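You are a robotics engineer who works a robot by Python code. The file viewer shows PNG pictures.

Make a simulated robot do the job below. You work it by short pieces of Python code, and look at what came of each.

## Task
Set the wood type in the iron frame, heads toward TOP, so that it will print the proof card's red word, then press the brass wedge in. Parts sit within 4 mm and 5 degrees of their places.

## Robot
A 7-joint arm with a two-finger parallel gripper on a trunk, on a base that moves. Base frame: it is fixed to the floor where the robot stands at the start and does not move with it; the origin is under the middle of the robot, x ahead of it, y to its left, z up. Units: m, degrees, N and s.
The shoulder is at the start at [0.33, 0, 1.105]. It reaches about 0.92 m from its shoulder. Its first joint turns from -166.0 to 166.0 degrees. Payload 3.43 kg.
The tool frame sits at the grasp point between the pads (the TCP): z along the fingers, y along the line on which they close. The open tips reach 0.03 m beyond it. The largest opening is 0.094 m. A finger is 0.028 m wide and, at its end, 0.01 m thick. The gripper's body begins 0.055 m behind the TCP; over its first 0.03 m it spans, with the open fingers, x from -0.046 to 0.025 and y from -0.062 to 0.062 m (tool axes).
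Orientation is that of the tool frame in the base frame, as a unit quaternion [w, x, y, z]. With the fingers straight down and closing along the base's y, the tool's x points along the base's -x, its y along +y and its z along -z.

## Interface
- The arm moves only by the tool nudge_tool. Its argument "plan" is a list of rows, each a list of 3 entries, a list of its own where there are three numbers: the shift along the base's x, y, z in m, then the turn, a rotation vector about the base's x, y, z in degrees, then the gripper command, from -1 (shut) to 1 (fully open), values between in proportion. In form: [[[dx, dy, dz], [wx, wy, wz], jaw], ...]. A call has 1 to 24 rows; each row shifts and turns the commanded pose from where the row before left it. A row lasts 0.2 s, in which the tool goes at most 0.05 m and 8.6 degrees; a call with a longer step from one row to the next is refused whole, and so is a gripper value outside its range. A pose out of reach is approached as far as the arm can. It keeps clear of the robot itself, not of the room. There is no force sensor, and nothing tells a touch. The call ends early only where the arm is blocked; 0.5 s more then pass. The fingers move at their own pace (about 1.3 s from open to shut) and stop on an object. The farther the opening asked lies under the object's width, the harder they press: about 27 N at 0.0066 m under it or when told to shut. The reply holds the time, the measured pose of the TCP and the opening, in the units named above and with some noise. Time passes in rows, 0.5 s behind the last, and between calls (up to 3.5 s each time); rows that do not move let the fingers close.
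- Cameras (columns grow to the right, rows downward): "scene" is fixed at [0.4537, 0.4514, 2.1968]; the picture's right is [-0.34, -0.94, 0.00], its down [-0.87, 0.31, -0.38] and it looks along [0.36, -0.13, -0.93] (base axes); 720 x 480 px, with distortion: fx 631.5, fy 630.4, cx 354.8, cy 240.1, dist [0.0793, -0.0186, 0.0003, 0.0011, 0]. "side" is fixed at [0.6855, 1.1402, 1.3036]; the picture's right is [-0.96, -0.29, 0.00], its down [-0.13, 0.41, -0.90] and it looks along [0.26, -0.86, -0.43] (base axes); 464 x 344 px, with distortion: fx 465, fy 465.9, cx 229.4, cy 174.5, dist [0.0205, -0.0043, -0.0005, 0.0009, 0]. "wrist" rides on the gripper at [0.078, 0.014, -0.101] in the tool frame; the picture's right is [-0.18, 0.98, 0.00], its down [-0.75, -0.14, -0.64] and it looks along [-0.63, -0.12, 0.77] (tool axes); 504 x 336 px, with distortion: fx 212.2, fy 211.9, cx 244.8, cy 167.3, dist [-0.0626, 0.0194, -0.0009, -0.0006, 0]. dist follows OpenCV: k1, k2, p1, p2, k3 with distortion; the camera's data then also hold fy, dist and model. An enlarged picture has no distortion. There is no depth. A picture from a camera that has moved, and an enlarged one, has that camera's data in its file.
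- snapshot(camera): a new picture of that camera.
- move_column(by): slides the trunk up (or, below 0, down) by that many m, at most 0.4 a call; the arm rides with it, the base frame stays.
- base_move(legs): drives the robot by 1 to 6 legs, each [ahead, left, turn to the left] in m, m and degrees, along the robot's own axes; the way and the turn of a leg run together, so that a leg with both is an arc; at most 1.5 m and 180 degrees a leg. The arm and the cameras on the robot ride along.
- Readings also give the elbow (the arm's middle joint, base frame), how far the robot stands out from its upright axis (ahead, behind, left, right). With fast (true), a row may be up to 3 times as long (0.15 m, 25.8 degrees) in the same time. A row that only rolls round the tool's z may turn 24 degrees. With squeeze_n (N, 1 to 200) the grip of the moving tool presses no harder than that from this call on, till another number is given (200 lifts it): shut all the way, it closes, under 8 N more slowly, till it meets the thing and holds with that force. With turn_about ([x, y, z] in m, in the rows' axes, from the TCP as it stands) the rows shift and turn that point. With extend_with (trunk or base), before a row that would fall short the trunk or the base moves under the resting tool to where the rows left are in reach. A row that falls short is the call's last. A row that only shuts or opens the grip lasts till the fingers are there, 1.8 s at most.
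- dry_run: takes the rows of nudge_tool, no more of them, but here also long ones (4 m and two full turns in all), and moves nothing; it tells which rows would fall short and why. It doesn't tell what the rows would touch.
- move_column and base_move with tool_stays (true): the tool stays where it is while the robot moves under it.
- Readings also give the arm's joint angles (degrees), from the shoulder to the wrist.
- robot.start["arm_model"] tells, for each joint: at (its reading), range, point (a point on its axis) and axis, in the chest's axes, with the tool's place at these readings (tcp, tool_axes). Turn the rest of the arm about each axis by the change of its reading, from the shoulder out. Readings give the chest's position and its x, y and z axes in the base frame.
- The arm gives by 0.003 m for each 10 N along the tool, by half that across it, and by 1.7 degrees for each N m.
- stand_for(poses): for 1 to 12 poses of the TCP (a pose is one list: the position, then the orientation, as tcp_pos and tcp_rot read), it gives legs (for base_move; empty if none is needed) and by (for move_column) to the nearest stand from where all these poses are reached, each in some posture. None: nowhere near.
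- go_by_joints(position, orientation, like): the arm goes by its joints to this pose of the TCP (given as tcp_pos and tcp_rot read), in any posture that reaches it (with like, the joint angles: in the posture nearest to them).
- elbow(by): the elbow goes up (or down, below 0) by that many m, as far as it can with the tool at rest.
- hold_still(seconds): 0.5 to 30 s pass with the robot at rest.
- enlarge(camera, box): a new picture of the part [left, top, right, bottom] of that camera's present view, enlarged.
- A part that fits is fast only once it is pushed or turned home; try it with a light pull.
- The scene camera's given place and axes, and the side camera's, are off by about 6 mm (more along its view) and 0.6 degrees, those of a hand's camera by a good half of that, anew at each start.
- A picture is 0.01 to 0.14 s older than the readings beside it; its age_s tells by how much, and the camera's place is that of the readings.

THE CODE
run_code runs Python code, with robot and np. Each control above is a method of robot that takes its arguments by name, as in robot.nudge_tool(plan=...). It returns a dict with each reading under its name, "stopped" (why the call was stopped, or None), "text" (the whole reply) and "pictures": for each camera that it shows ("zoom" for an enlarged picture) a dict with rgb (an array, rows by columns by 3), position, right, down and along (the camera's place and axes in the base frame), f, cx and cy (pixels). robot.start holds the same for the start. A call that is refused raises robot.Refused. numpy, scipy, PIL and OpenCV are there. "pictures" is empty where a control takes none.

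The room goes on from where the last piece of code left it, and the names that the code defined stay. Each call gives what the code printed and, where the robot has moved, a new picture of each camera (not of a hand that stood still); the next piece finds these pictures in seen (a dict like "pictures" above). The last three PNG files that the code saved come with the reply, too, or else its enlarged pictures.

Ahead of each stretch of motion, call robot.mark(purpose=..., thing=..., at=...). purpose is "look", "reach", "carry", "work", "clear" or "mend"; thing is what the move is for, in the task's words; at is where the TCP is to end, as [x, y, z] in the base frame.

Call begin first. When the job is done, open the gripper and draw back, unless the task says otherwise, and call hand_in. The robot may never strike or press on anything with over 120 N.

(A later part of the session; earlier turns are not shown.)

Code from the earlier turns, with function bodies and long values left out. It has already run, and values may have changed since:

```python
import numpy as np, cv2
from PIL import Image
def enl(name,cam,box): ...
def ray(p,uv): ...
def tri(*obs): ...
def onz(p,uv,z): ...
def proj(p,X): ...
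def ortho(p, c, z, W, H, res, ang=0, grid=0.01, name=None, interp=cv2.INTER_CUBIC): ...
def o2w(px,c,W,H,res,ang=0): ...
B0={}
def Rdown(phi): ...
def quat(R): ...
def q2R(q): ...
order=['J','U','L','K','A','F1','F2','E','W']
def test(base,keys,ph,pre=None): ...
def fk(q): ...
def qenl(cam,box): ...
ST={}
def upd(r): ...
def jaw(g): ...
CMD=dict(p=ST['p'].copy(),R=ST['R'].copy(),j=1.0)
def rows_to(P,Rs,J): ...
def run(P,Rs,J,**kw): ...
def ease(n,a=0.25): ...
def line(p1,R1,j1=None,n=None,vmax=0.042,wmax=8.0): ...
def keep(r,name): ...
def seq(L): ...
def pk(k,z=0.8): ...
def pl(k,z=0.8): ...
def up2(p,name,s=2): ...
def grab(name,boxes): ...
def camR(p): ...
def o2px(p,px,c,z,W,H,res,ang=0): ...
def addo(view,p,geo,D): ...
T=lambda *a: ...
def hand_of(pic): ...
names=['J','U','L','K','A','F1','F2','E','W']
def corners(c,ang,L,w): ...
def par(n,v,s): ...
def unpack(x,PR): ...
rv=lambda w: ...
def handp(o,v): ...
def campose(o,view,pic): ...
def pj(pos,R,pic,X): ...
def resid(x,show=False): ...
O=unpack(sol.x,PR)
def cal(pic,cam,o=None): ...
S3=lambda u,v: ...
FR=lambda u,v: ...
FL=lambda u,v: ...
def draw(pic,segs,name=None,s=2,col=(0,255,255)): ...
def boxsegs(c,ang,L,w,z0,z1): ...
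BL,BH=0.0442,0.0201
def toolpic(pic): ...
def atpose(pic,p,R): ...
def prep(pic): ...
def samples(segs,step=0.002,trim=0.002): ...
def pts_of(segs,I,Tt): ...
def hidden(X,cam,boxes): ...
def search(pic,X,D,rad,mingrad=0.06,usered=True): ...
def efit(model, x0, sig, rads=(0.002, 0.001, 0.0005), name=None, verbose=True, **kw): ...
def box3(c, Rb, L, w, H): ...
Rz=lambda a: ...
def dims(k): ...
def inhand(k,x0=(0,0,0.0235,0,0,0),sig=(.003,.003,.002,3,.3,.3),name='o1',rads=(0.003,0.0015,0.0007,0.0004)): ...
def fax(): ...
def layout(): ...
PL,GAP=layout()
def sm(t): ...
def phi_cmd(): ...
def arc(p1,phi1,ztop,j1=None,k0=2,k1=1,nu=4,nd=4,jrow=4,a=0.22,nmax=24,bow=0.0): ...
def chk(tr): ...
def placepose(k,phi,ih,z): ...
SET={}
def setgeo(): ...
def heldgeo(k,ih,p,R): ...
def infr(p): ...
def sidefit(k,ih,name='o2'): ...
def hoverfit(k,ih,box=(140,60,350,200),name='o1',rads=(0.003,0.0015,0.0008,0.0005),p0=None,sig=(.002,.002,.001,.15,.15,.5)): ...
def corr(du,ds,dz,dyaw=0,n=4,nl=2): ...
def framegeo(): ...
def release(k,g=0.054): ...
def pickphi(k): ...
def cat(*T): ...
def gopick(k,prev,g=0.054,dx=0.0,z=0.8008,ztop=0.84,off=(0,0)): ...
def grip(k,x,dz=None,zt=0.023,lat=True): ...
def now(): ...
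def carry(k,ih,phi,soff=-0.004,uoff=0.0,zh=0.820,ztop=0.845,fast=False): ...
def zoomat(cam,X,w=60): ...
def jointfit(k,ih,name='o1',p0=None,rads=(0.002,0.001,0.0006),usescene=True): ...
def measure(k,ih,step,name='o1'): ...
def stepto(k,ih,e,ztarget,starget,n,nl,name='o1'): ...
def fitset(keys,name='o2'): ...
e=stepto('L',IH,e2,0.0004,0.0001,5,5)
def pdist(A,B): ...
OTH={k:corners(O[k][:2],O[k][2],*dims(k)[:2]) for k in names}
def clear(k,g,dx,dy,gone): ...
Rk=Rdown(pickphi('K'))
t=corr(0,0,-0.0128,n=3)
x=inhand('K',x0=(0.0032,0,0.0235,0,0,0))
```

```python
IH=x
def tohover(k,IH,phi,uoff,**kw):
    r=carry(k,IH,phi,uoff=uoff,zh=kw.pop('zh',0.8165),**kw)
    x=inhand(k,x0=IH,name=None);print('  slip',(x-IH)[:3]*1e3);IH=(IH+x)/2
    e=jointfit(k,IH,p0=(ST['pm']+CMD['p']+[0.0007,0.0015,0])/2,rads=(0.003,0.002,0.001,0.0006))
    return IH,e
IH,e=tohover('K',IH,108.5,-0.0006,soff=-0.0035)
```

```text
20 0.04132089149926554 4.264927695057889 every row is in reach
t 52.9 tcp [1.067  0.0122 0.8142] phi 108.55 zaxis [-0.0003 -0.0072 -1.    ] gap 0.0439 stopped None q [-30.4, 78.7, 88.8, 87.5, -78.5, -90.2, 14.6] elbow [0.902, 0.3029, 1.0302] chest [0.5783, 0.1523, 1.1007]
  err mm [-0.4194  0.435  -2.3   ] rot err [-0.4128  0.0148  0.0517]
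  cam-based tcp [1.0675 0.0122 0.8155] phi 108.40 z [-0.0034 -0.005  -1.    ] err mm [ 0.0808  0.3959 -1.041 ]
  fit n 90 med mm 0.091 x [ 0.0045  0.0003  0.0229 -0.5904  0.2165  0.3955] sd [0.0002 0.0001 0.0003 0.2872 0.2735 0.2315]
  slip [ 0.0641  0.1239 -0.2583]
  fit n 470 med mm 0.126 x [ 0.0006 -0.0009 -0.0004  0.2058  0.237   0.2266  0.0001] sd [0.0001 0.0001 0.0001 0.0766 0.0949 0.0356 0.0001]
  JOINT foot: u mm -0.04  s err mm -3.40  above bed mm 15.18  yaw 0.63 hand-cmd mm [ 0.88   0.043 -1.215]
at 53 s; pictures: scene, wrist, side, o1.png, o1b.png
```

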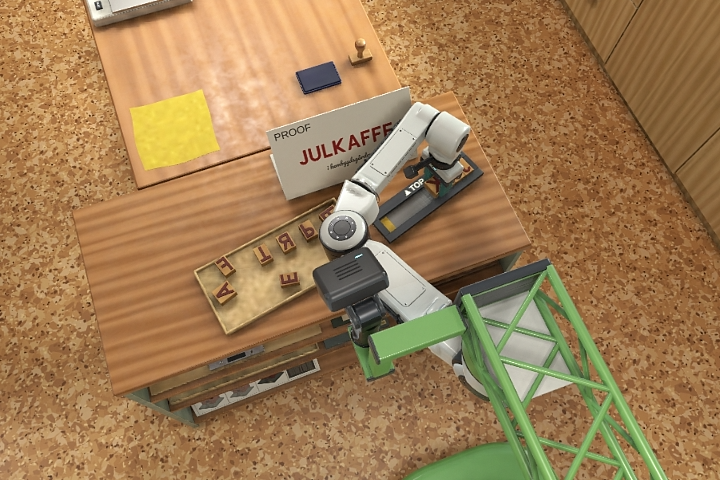

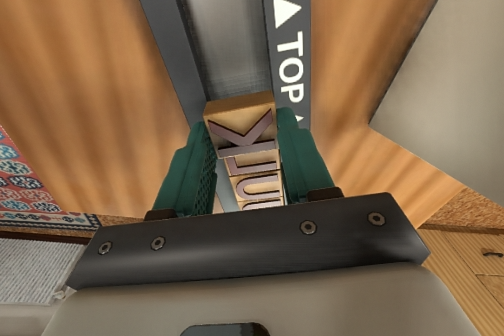

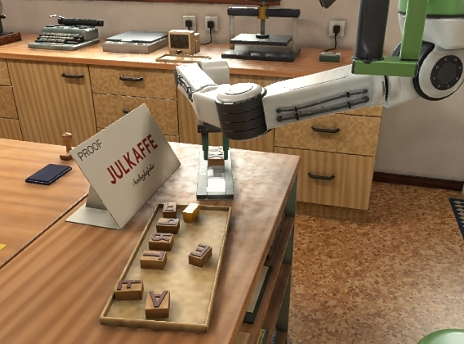

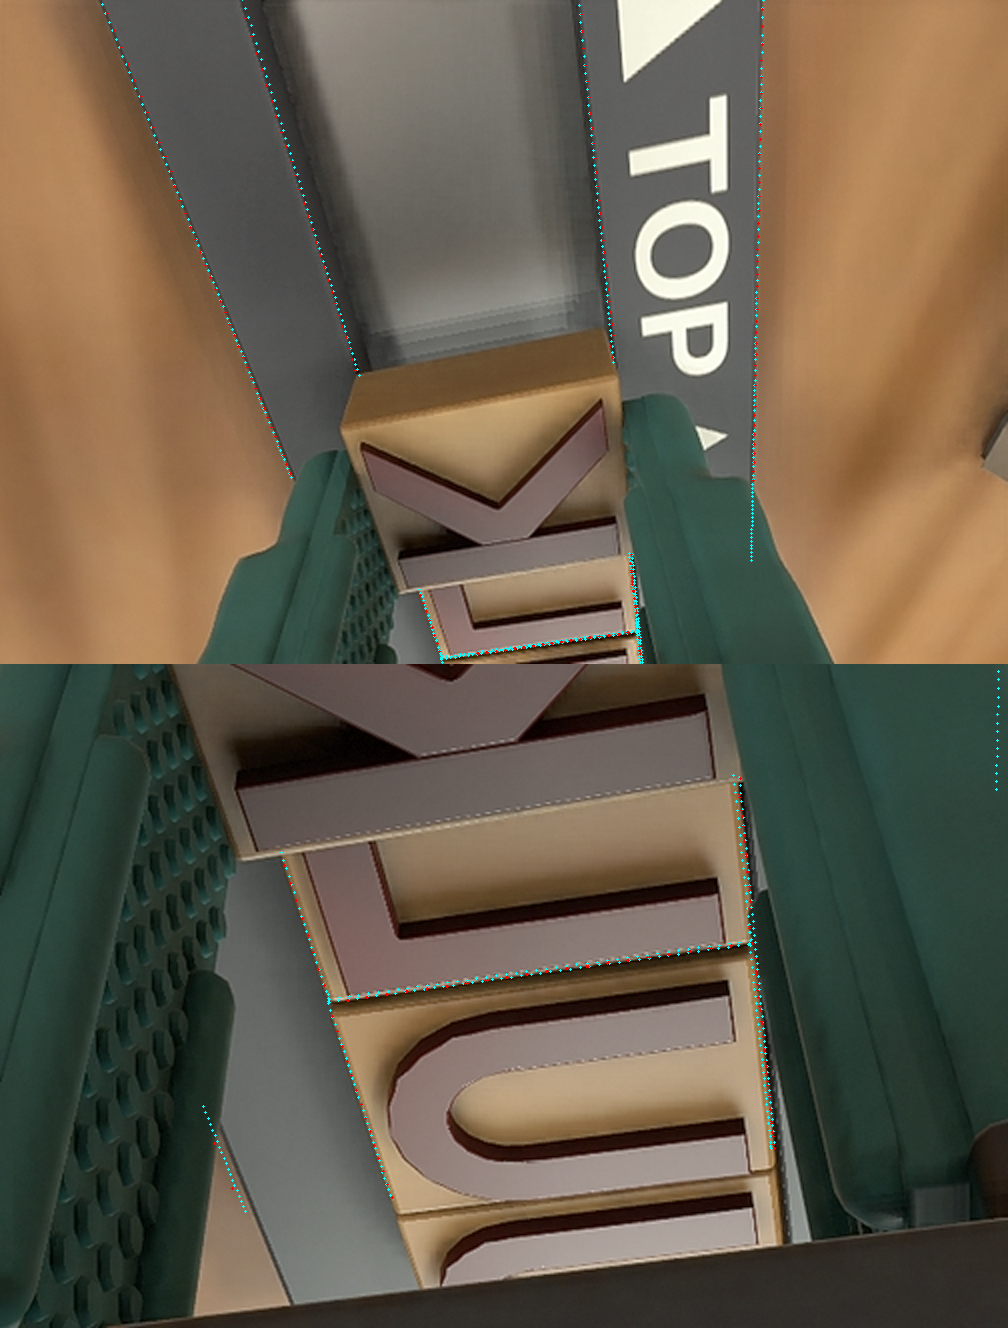

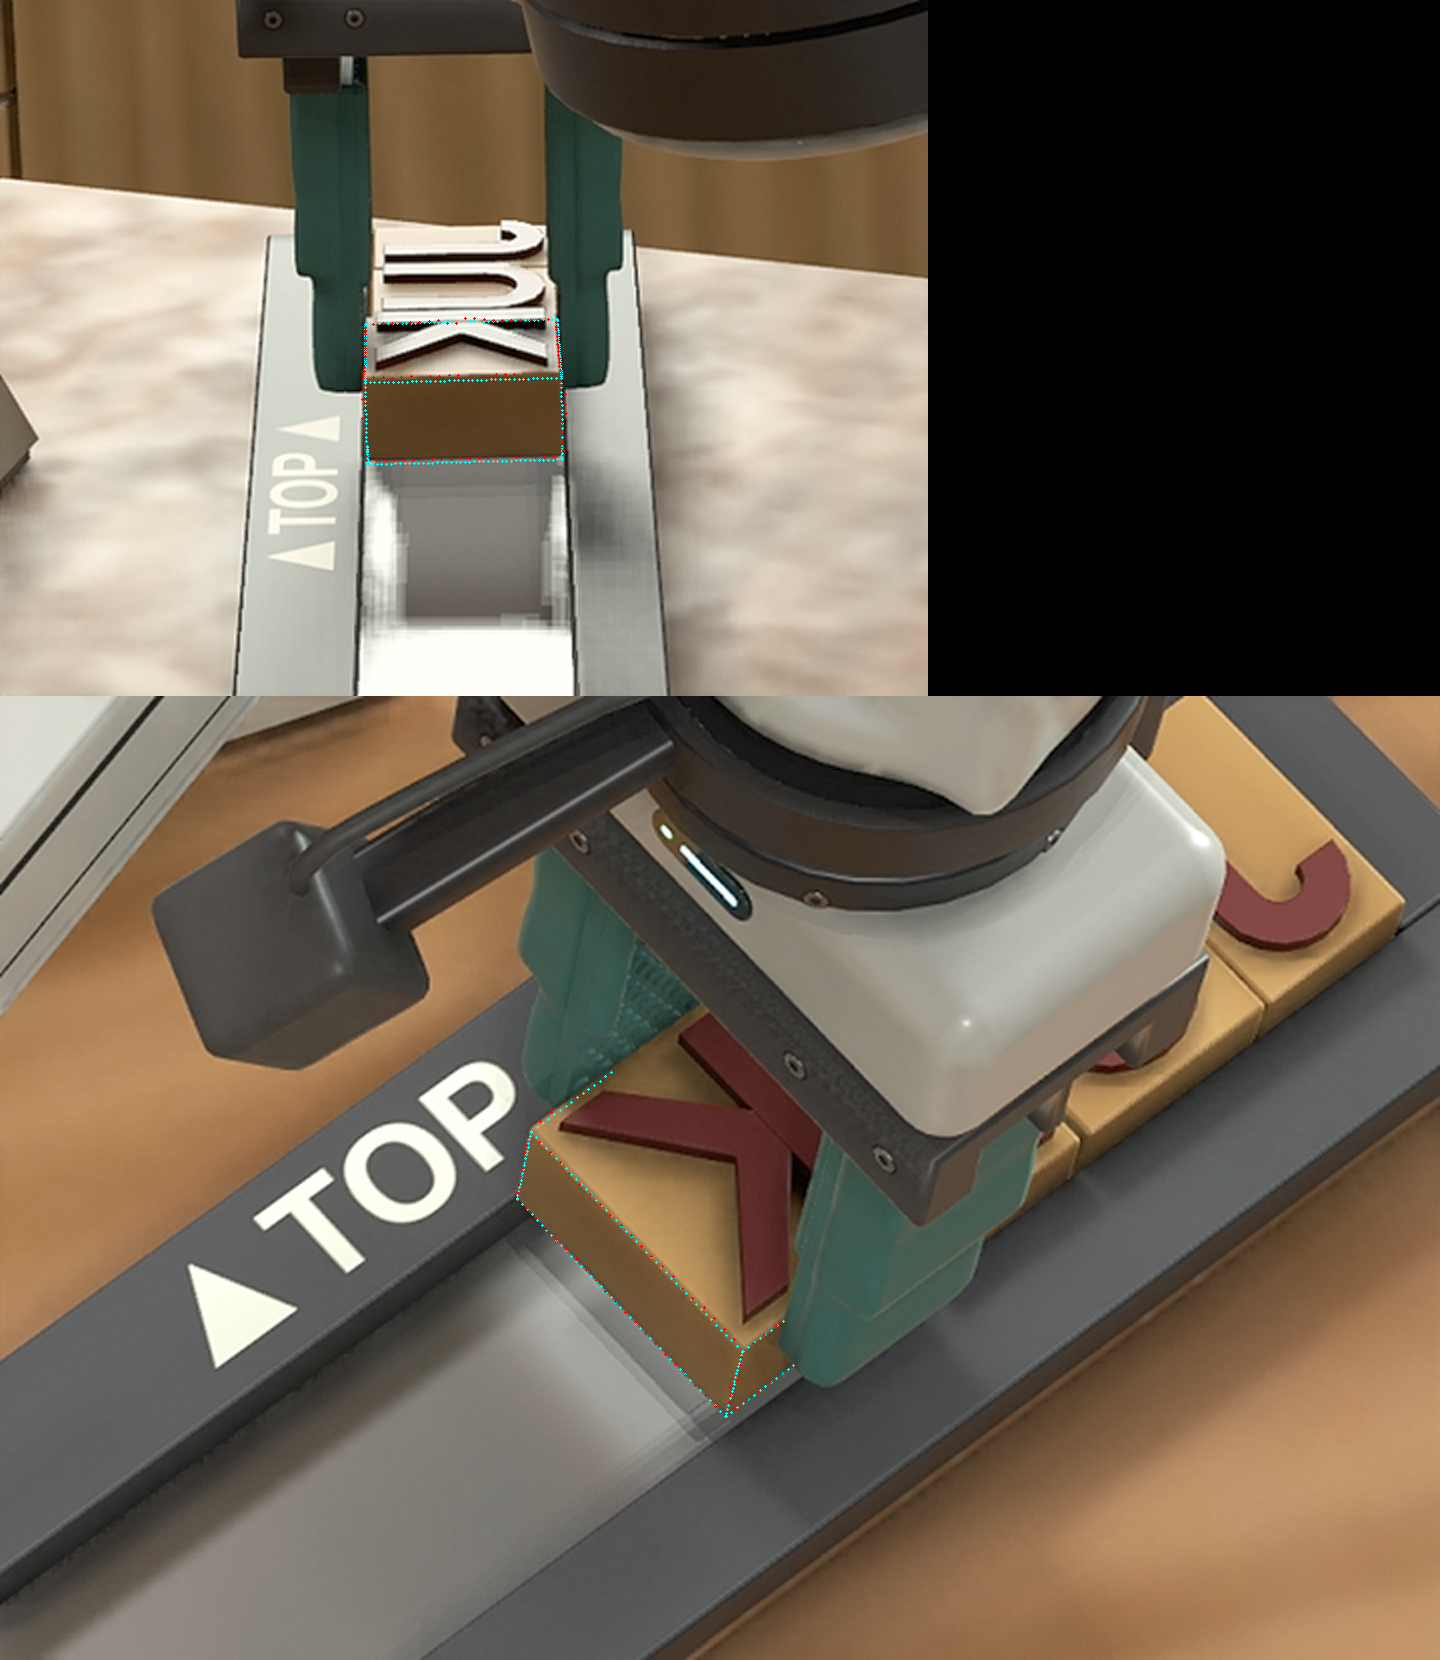

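```python
IH[3]=0;IH[4]=0
e2=e.copy();e2[0]-=0.0003;e2[3]=0
e=stepto('K',IH,e2,0.0002,0.0,5,5,name='o1')
import os
def showside():
    im=np.array(Image.open('o1b.png'));os.remove('o1b.png');Image.fromarray(np.hstack([im[:696,:928],cv2.resize(im[696:],(1040,696))])).save('o1b.png')
showside()
```

```text
t 54.1 tcp [1.0662 0.0107 0.8008] phi 108.55 zaxis [-0.0003 -0.0072 -1.    ] gap 0.0439 stopped None q [-30.0, 77.5, 89.5, 86.7, -77.3, -89.2, 14.9] elbow [0.9024, 0.3012, 1.0223] chest [0.5784, 0.1524, 1.1007]
  err mm [-2.624   2.0506 -0.7205] rot err [-0.4128  0.0148  0.0517]
  cam-based tcp [1.0669 0.0079 0.7995] phi 108.49 z [-0.0011 -0.0063 -1.    ] err mm [-1.8826 -0.7029 -2.0337]
  fit n 412 med mm 0.142 x [-0.0012  0.0013  0.0007  0.2235  0.0801  0.2455 -0.    ] sd [0.0001 0.0001 0.0001 0.091  0.1108 0.048  0.0001]
  JOINT foot: u mm -0.23  s err mm -1.56  above bed mm 0.91  yaw 0.26 hand-cmd mm [-0.3339  1.3545 -0.4967]
at 54 s; pictures: scene, wrist, side, o1.png, o1b.png
```

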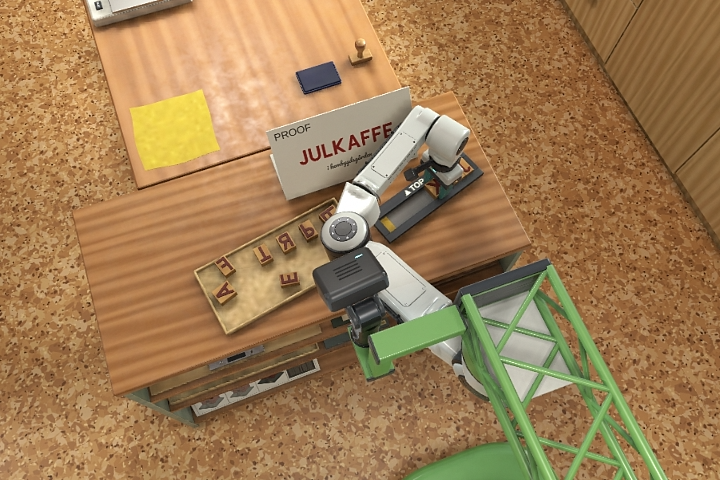

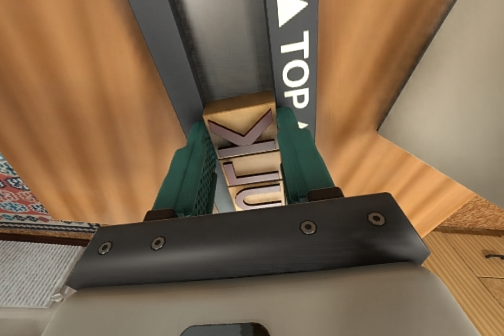

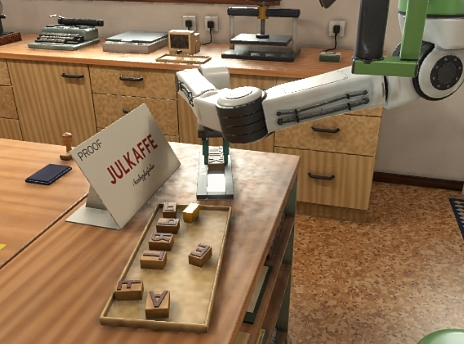

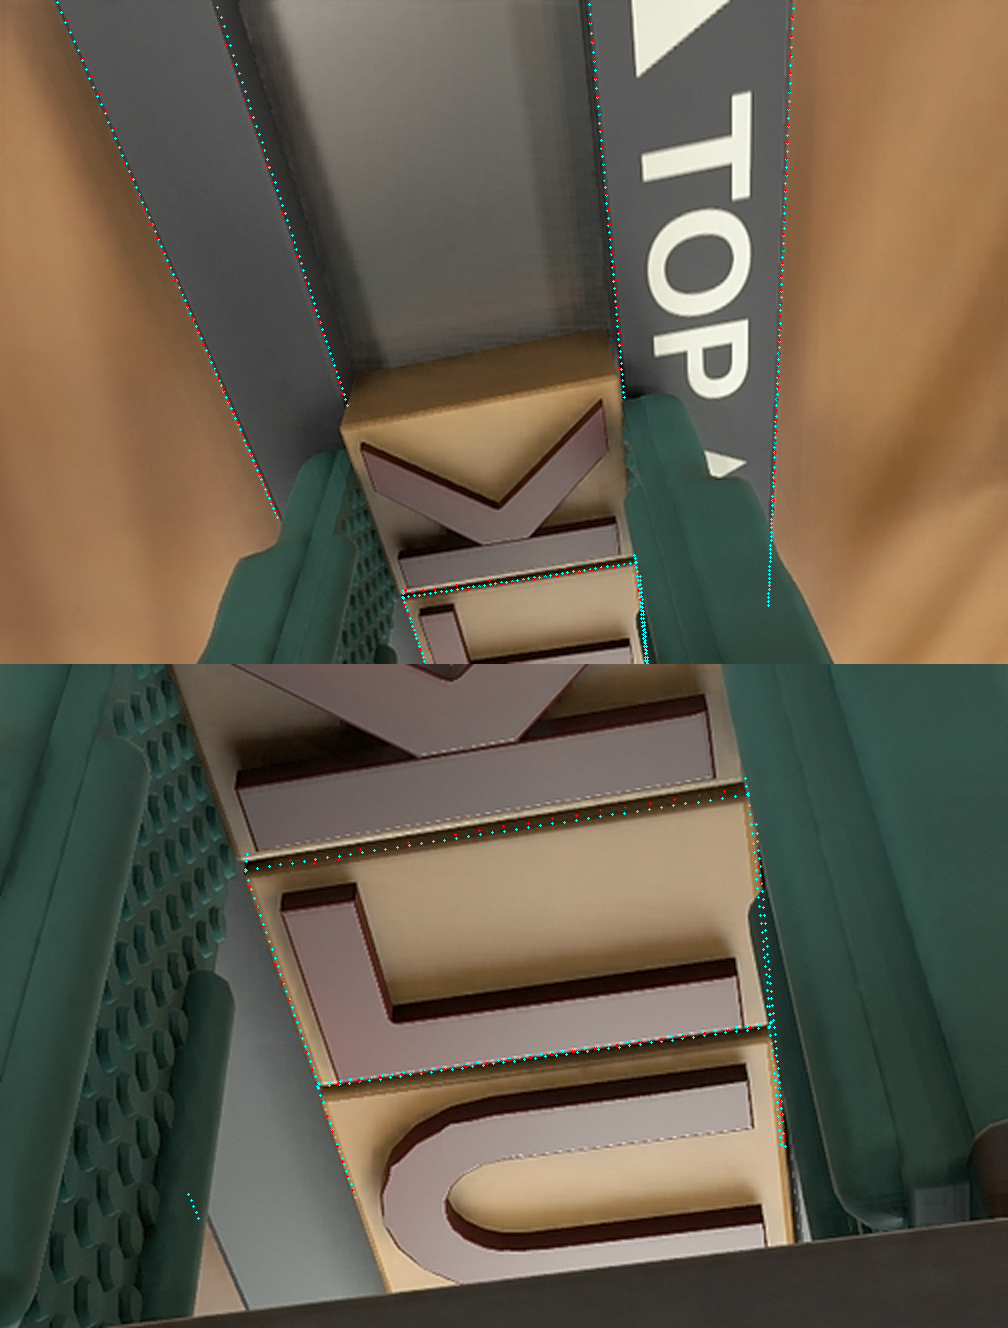

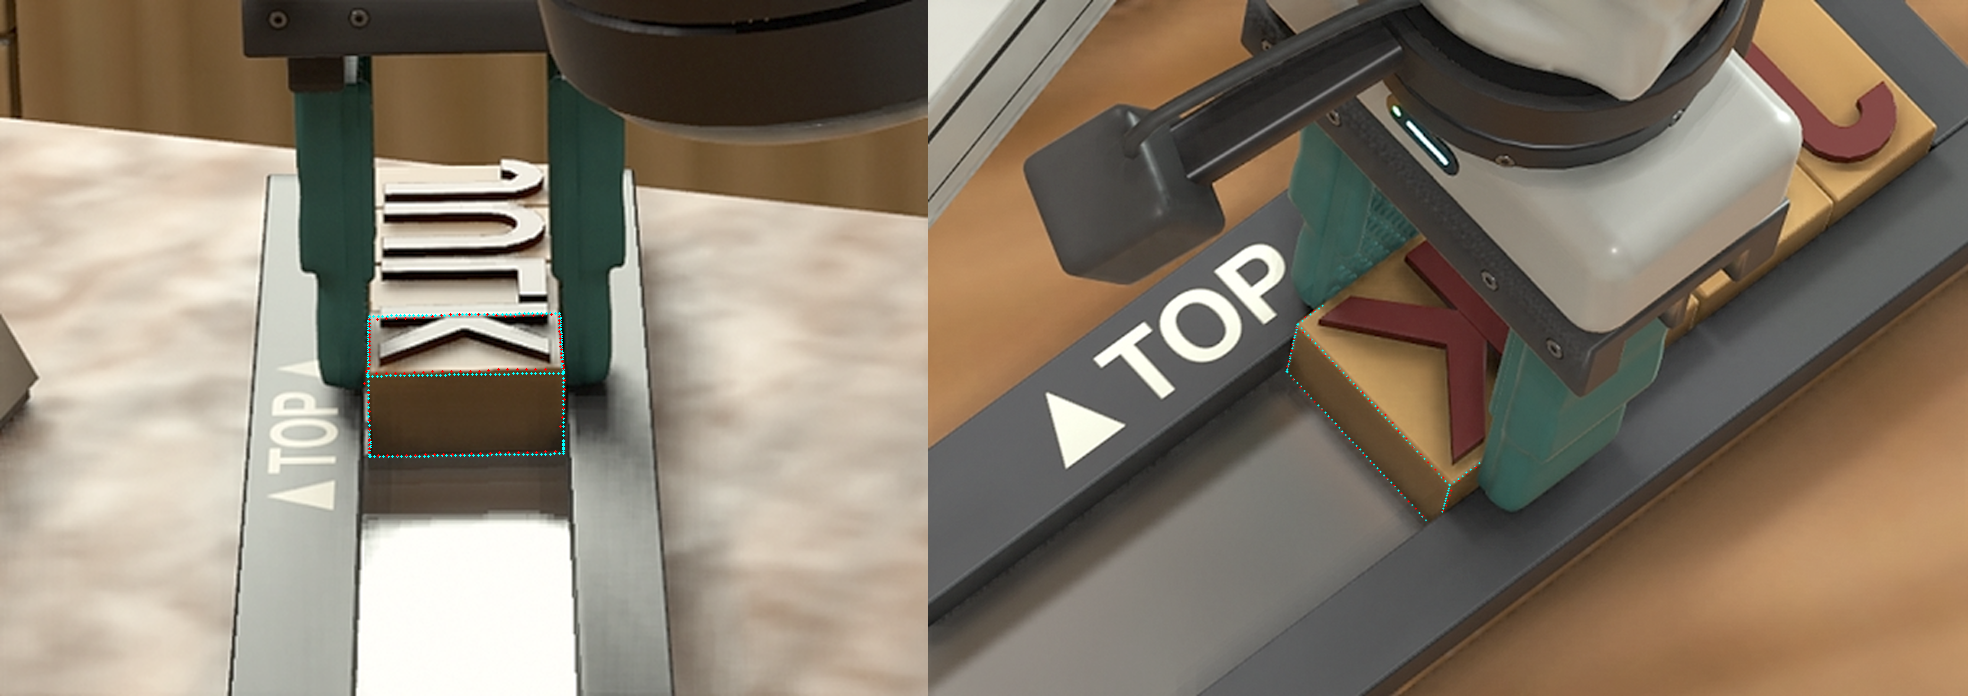

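```python
def release(k,g=0.054,ds=0.0,dz=0.0):
    if ds or dz:
        t=corr(0,ds,dz,n=2,nl=1);return t[0]+[t[0][-1]],t[1]+[t[1][-1]],t[2]+[jaw(g)]
    return [CMD['p'].copy()],[CMD['R']],[jaw(g)]
def gopick(k,prev,g=0.054,dx=0.0,z=0.8018,ztop=0.84,off=(0.0007,0),ds=0.0,dz=0.0):
    nm=lambda k:'brass wedge' if k=='W' else 'wood type '+k[0]
    if not(ds or dz): robot.mark(purpose='clear',thing=nm(prev),at=[float(v) for v in CMD['p']+[0,0,0.04]])
    run(*release(prev,g,ds,dz))
    f=pickphi(k);R=Rdown(f);p=np.r_[O[k][:2]+(R[:2,0]*dx)+np.array(off),z]
    tr=arc(p,f,ztop,k0=2,k1=2);chk(tr)
    robot.mark(purpose='reach',thing=nm(k),at=[float(v) for v in p])
    r=run(*tr);now();return r
SET['K']=(e[0],PL['K']-0.0002,0.0)
r=gopick('A','K',ds=0.0012,dz=-0.0004)
x=inhand('A')
fitset(['J','U','L','K'])
```

```text
t 55.2 tcp [1.0677 0.0074 0.8006] phi 108.55 zaxis [-0.003  -0.0077 -1.    ] gap 0.054 stopped None q [-29.7, 77.4, 89.5, 86.3, -77.3, -89.2, 15.0] elbow [0.9024, 0.2991, 1.0202] chest [0.5783, 0.1523, 1.1007]
  err mm [-1.5048 -0.1114 -0.5205] rot err [-0.4389  0.1748  0.0517]
22 rows; max step 0.041651685107430454 6.541650296545133 every row is in reach
t 60.1 tcp [0.9805 0.5856 0.8005] phi 200.28 zaxis [ 0.0036  0.0027 -1.    ] gap 0.054 stopped None q [-82.9, 78.0, 86.2, 64.7, -77.6, -87.5, -1.8] elbow [0.6501, 0.5109, 1.0309] chest [0.5788, 0.1528, 1.1028]
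  err mm [-1.7889 -0.206  -1.3   ] rot err [ 0.1533 -0.2054 -0.0632]
  cam-based tcp [0.983  0.5867 0.8012] phi 200.23 z [ 0.0031  0.0028 -1.    ] err mm [ 0.7554  0.9101 -0.617 ]
  fit n 108 med mm 0.069 x [ 0.0011 -0.0002  0.0231 -0.1586 -0.0464  0.3398] sd [0.0001 0.0001 0.0002 0.2131 0.272  0.2082]
   J u 0.03  s err 0.76  yaw -0.25
   U u -0.04  s err 0.14  yaw 0.34
   L u 0.16  s err 0.03  yaw 0.30
   K u 0.30  s err 0.70  yaw 0.54
at 60 s; pictures: scene, wrist, side, o1.png, o2.png
```

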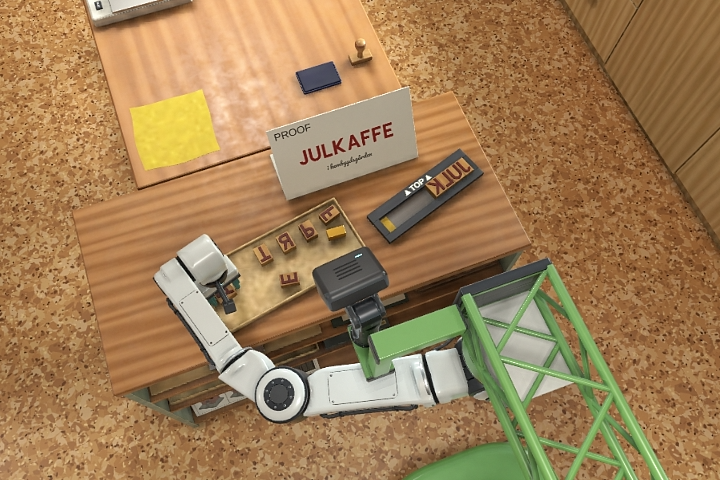

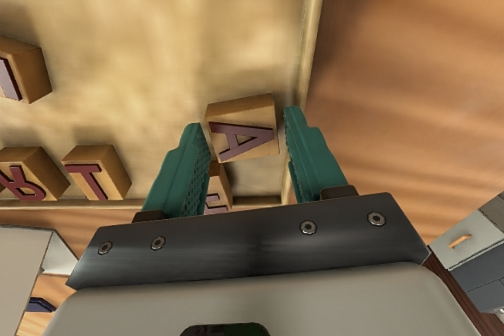

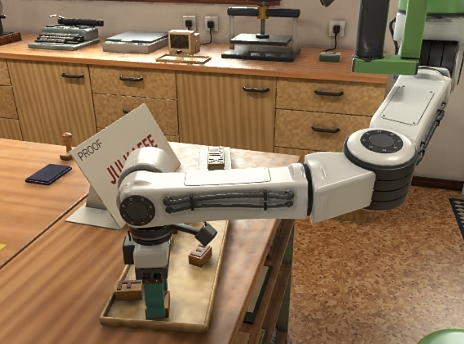

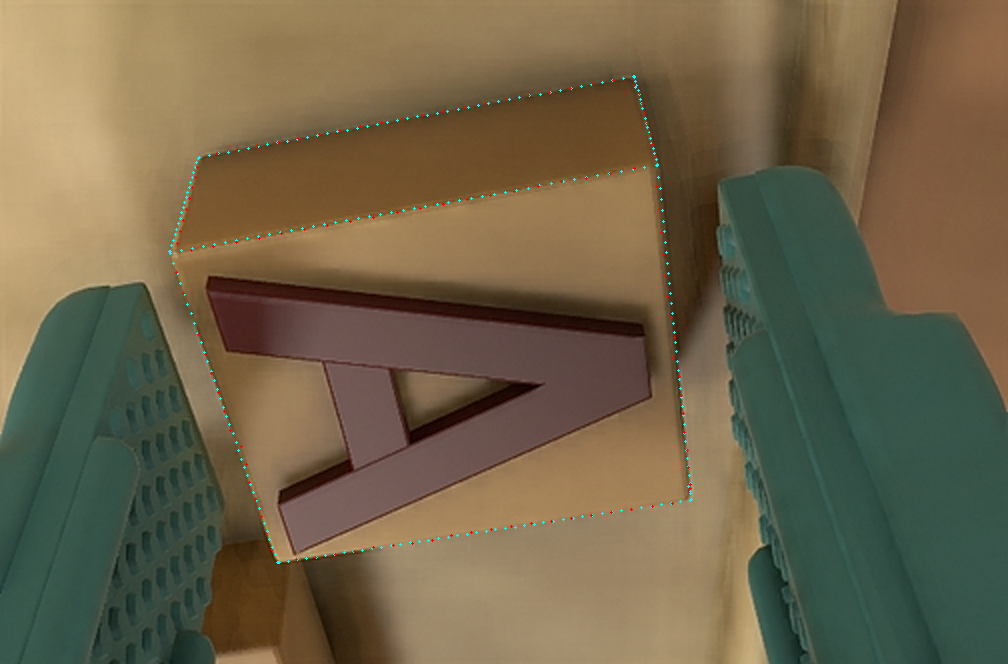

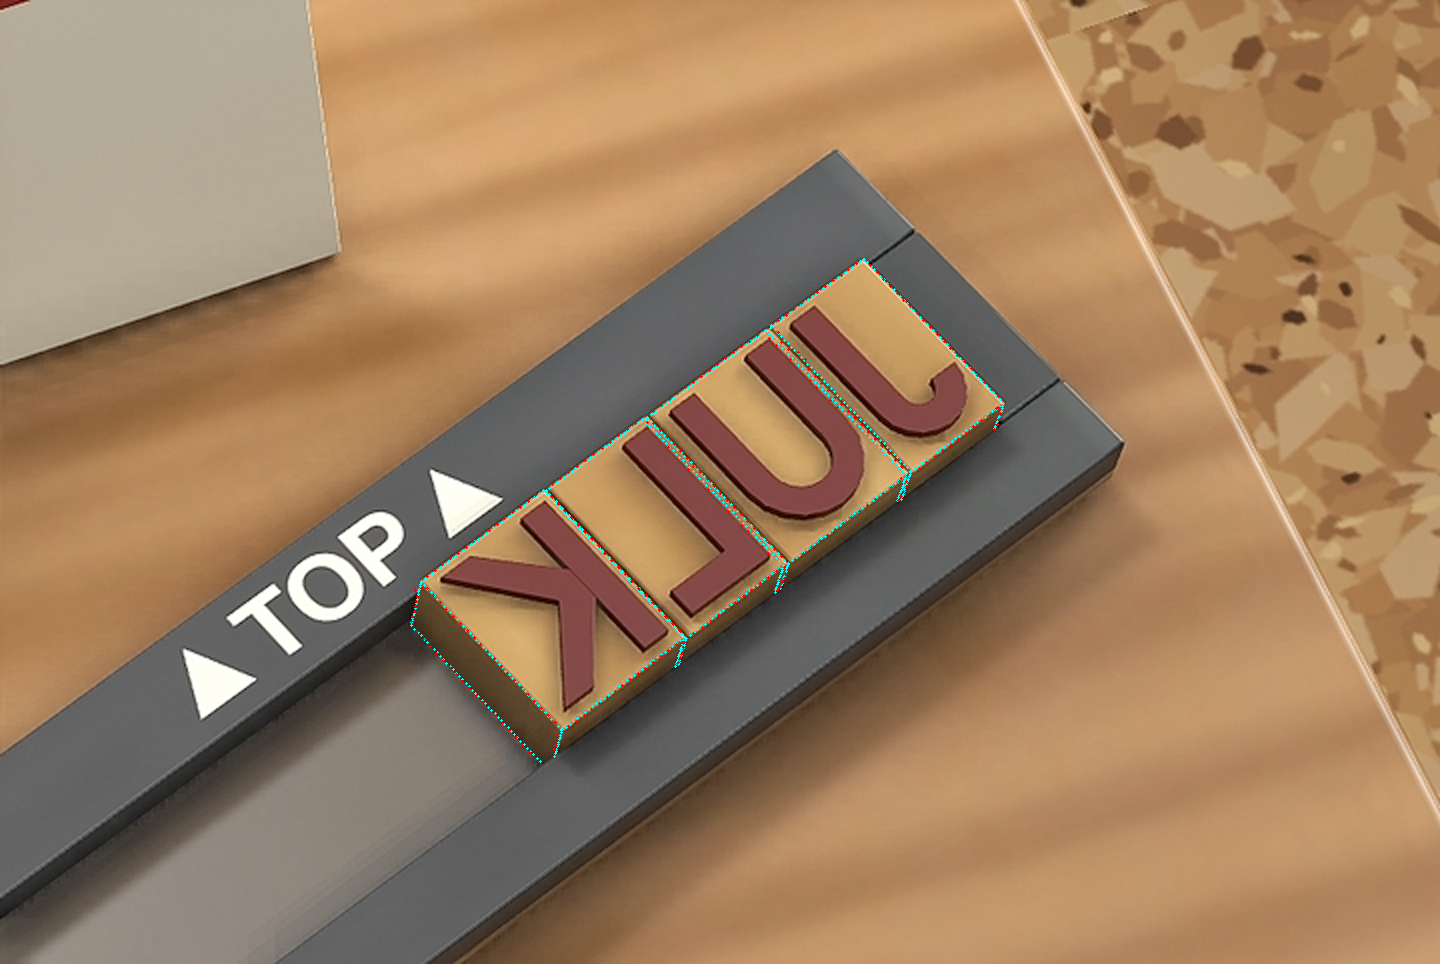

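```python
def squared(x): x=x.copy();x[3]=0;x[4]=0;return x
def tohover(k,IH,phi,uoff,**kw):
    r=carry(k,IH,phi,uoff=uoff,zh=kw.pop('zh',0.8165),**kw)
    x=squared(inhand(k,x0=IH,name=None));print('  slip',(x-IH)[:3]*1e3);IH=(IH+x)/2
    e=jointfit(k,IH,p0=(ST['pm']+CMD['p']+[0.0007,0.001,0])/2,rads=(0.003,0.002,0.001,0.0006));showside()
    return IH,e
r=grip('A',x,lat=False)
assert 0.042<ST['gap']<0.046
IH=squared(inhand('A',x0=x,name=None))
IH,e=tohover('A',IH,108.5,-0.0006,soff=-0.0035)
```

```text
t 61.5 tcp [0.9804 0.5852 0.8003] phi 200.28 zaxis [ 0.0013  0.0043 -1.    ] gap 0.0441 stopped None q [-82.8, 78.0, 86.3, 64.7, -77.5, -87.6, -1.8] elbow [0.6501, 0.5109, 1.0309] chest [0.5788, 0.1528, 1.1028]
  err mm [-1.8889 -0.606  -1.5   ] rot err [ 0.2459 -0.0723 -0.0632]
  cam-based tcp [0.9828 0.5863 0.8009] phi 200.22 z [ 0.001   0.0026 -1.    ] err mm [ 0.5436  0.4756 -0.8862]
  fit n 87 med mm 0.043 x [ 0.0011  0.0003  0.0227 -0.2146 -0.0353  0.4671] sd [0.0001 0.0001 0.0002 0.2451 0.2779 0.1972]
21 0.04081042853124056 6.926453255165439 every row is in reach
t 66.0 tcp [1.0526 0.05   0.8149] phi 108.39 zaxis [ 0.0009 -0.0056 -1.    ] gap 0.0441 stopped None q [-36.7, 78.3, 89.8, 92.7, -78.1, -90.2, 15.7] elbow [0.8809, 0.3396, 1.0299] chest [0.5789, 0.1526, 1.1027]
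  err mm [-2.082   0.4762 -1.6   ] rot err [-0.3199 -0.0521 -0.1082]
  cam-based tcp [1.0543 0.0491 0.8146] phi 108.50 z [-0.0027 -0.0048 -1.    ] err mm [-0.3878 -0.4213 -1.8522]
  fit n 90 med mm 0.082 x [ 0.0011  0.0004  0.0228 -0.4792 -0.0359  0.4378] sd [0.0001 0.0001 0.0003 0.268  0.2753 0.2112]
  slip [-0.062   0.1955  0.0893]
  fit n 410 med mm 0.128 x [ 0.0002 -0.0003 -0.0012  0.2604  0.0009  0.2472 -0.0001] sd [0.0001 0.0001 0.0001 0.0654 0.1    0.0355 0.0001]
  JOINT foot: u mm -0.57  s err mm -3.84  above bed mm 14.63  yaw 0.19 hand-cmd mm [-0.0911  0.2033 -2.0565]
at 66 s; pictures: scene, wrist, side, o1.png, o1b.png
```

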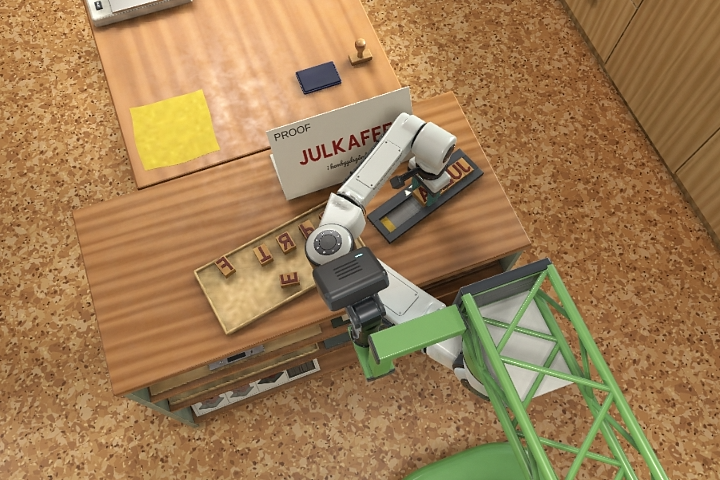

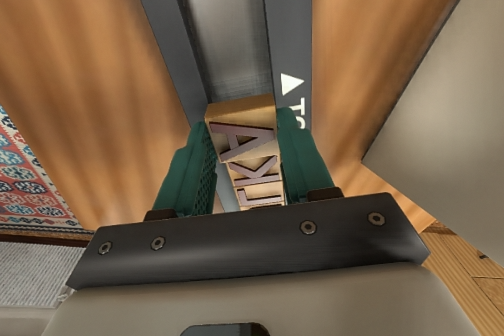

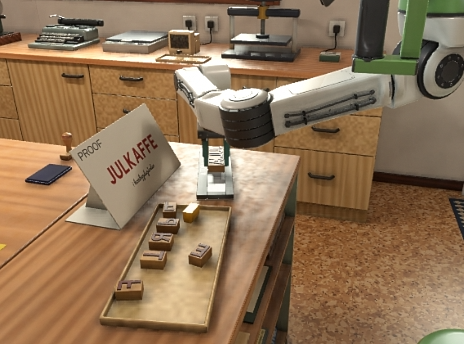

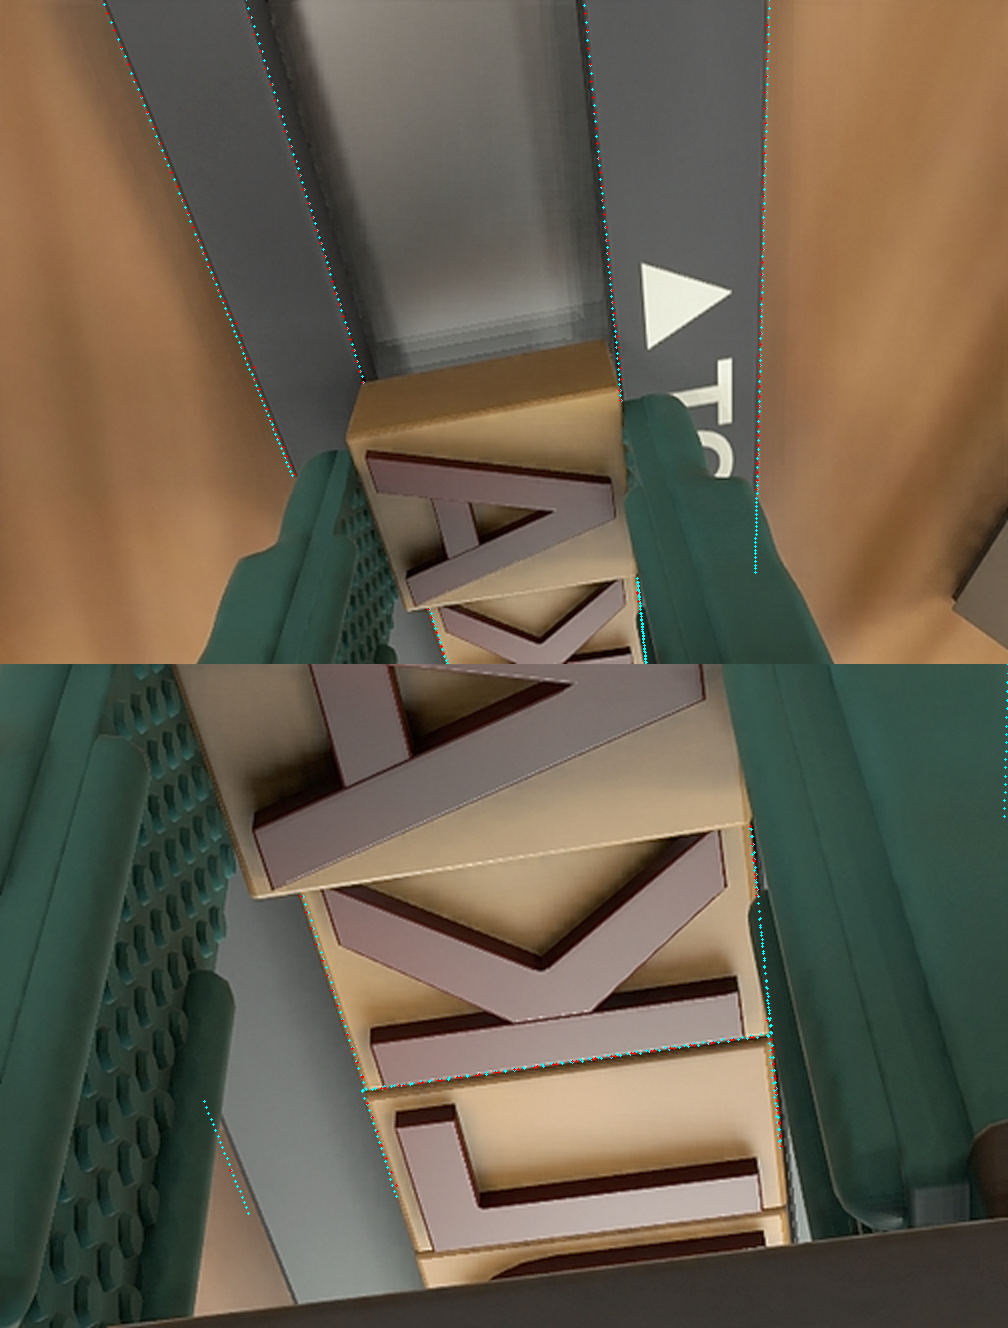

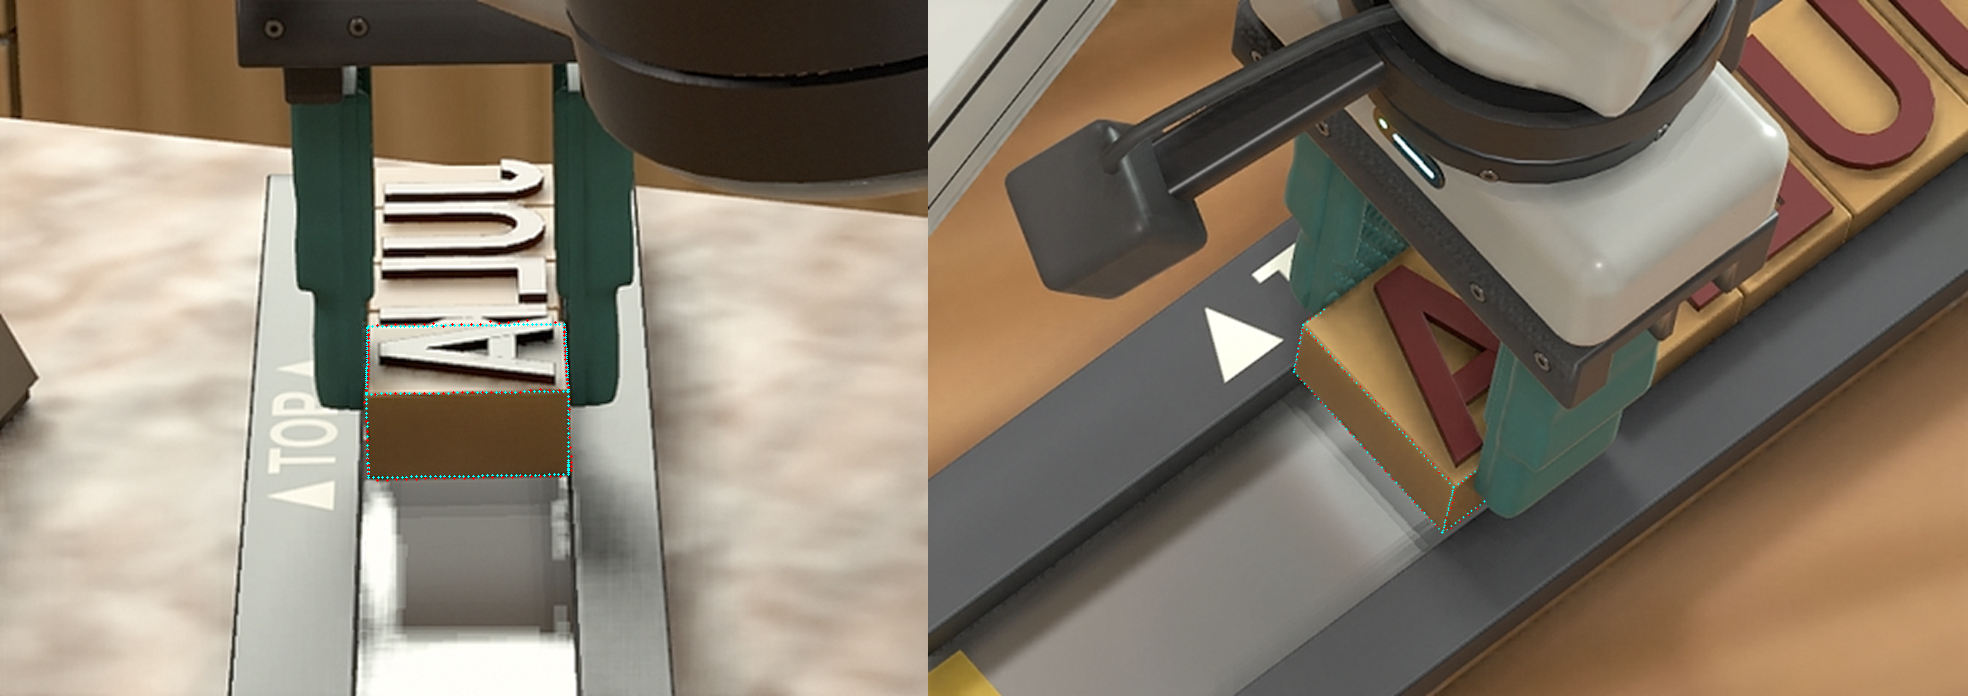

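```python
def setdown(k,ih,e,ubias=0.0004,starget=0.0005,zt=0.0001,n=6):
    fu,fr=fax();p0=CMD['p'].copy();f0=phi_cmd();i=np.arange(1,n+1)
    du=-e[0]+ubias;ds=starget-e[1];dz=zt-e[2];dy=-e[3] if abs(e[3])>0.5 else 0
    P=[p0+np.r_[fu*du*a+fr*ds*b,dz*c] for a,b,c in zip(sm(i/1.5),sm(i/n),sm((i-0.7)/(n-0.7)))]
    r=run(P,[Rdown(f0+dy*a) for a in sm(i/2)],[CMD['j']]*n);now()
    e=measure(k,ih,CMD['p']-p0);showside();return e
e=setdown('A',IH,e)
```

```text
t 67.4 tcp [1.0558 0.0464 0.8011] phi 108.39 zaxis [ 0.0009 -0.0056 -1.    ] gap 0.0441 stopped None q [-36.0, 77.2, 90.4, 91.4, -77.0, -89.4, 16.1] elbow [0.8797, 0.3342, 1.0185] chest [0.5788, 0.1526, 1.1028]
  err mm [-1.182   0.6792 -0.8743] rot err [-0.3199 -0.0521 -0.1082]
  cam-based tcp [1.0581 0.0462 0.8016] phi 108.40 z [-0.0027 -0.006  -1.    ] err mm [ 1.0863  0.4436 -0.3321]
  fit n 438 med mm 0.121 x [ 0.0003  0.0009  0.0019 -0.0265  0.0661  0.312  -0.0001] sd [0.0001 0.0001 0.0001 0.0721 0.1056 0.0402 0.0001]
  JOINT foot: u mm 0.82  s err mm -0.10  above bed mm 1.97  yaw 0.21 hand-cmd mm [ 0.1674  1.1441 -0.1787]
at 67 s; pictures: scene, wrist, side, o1.png, o1b.png
```

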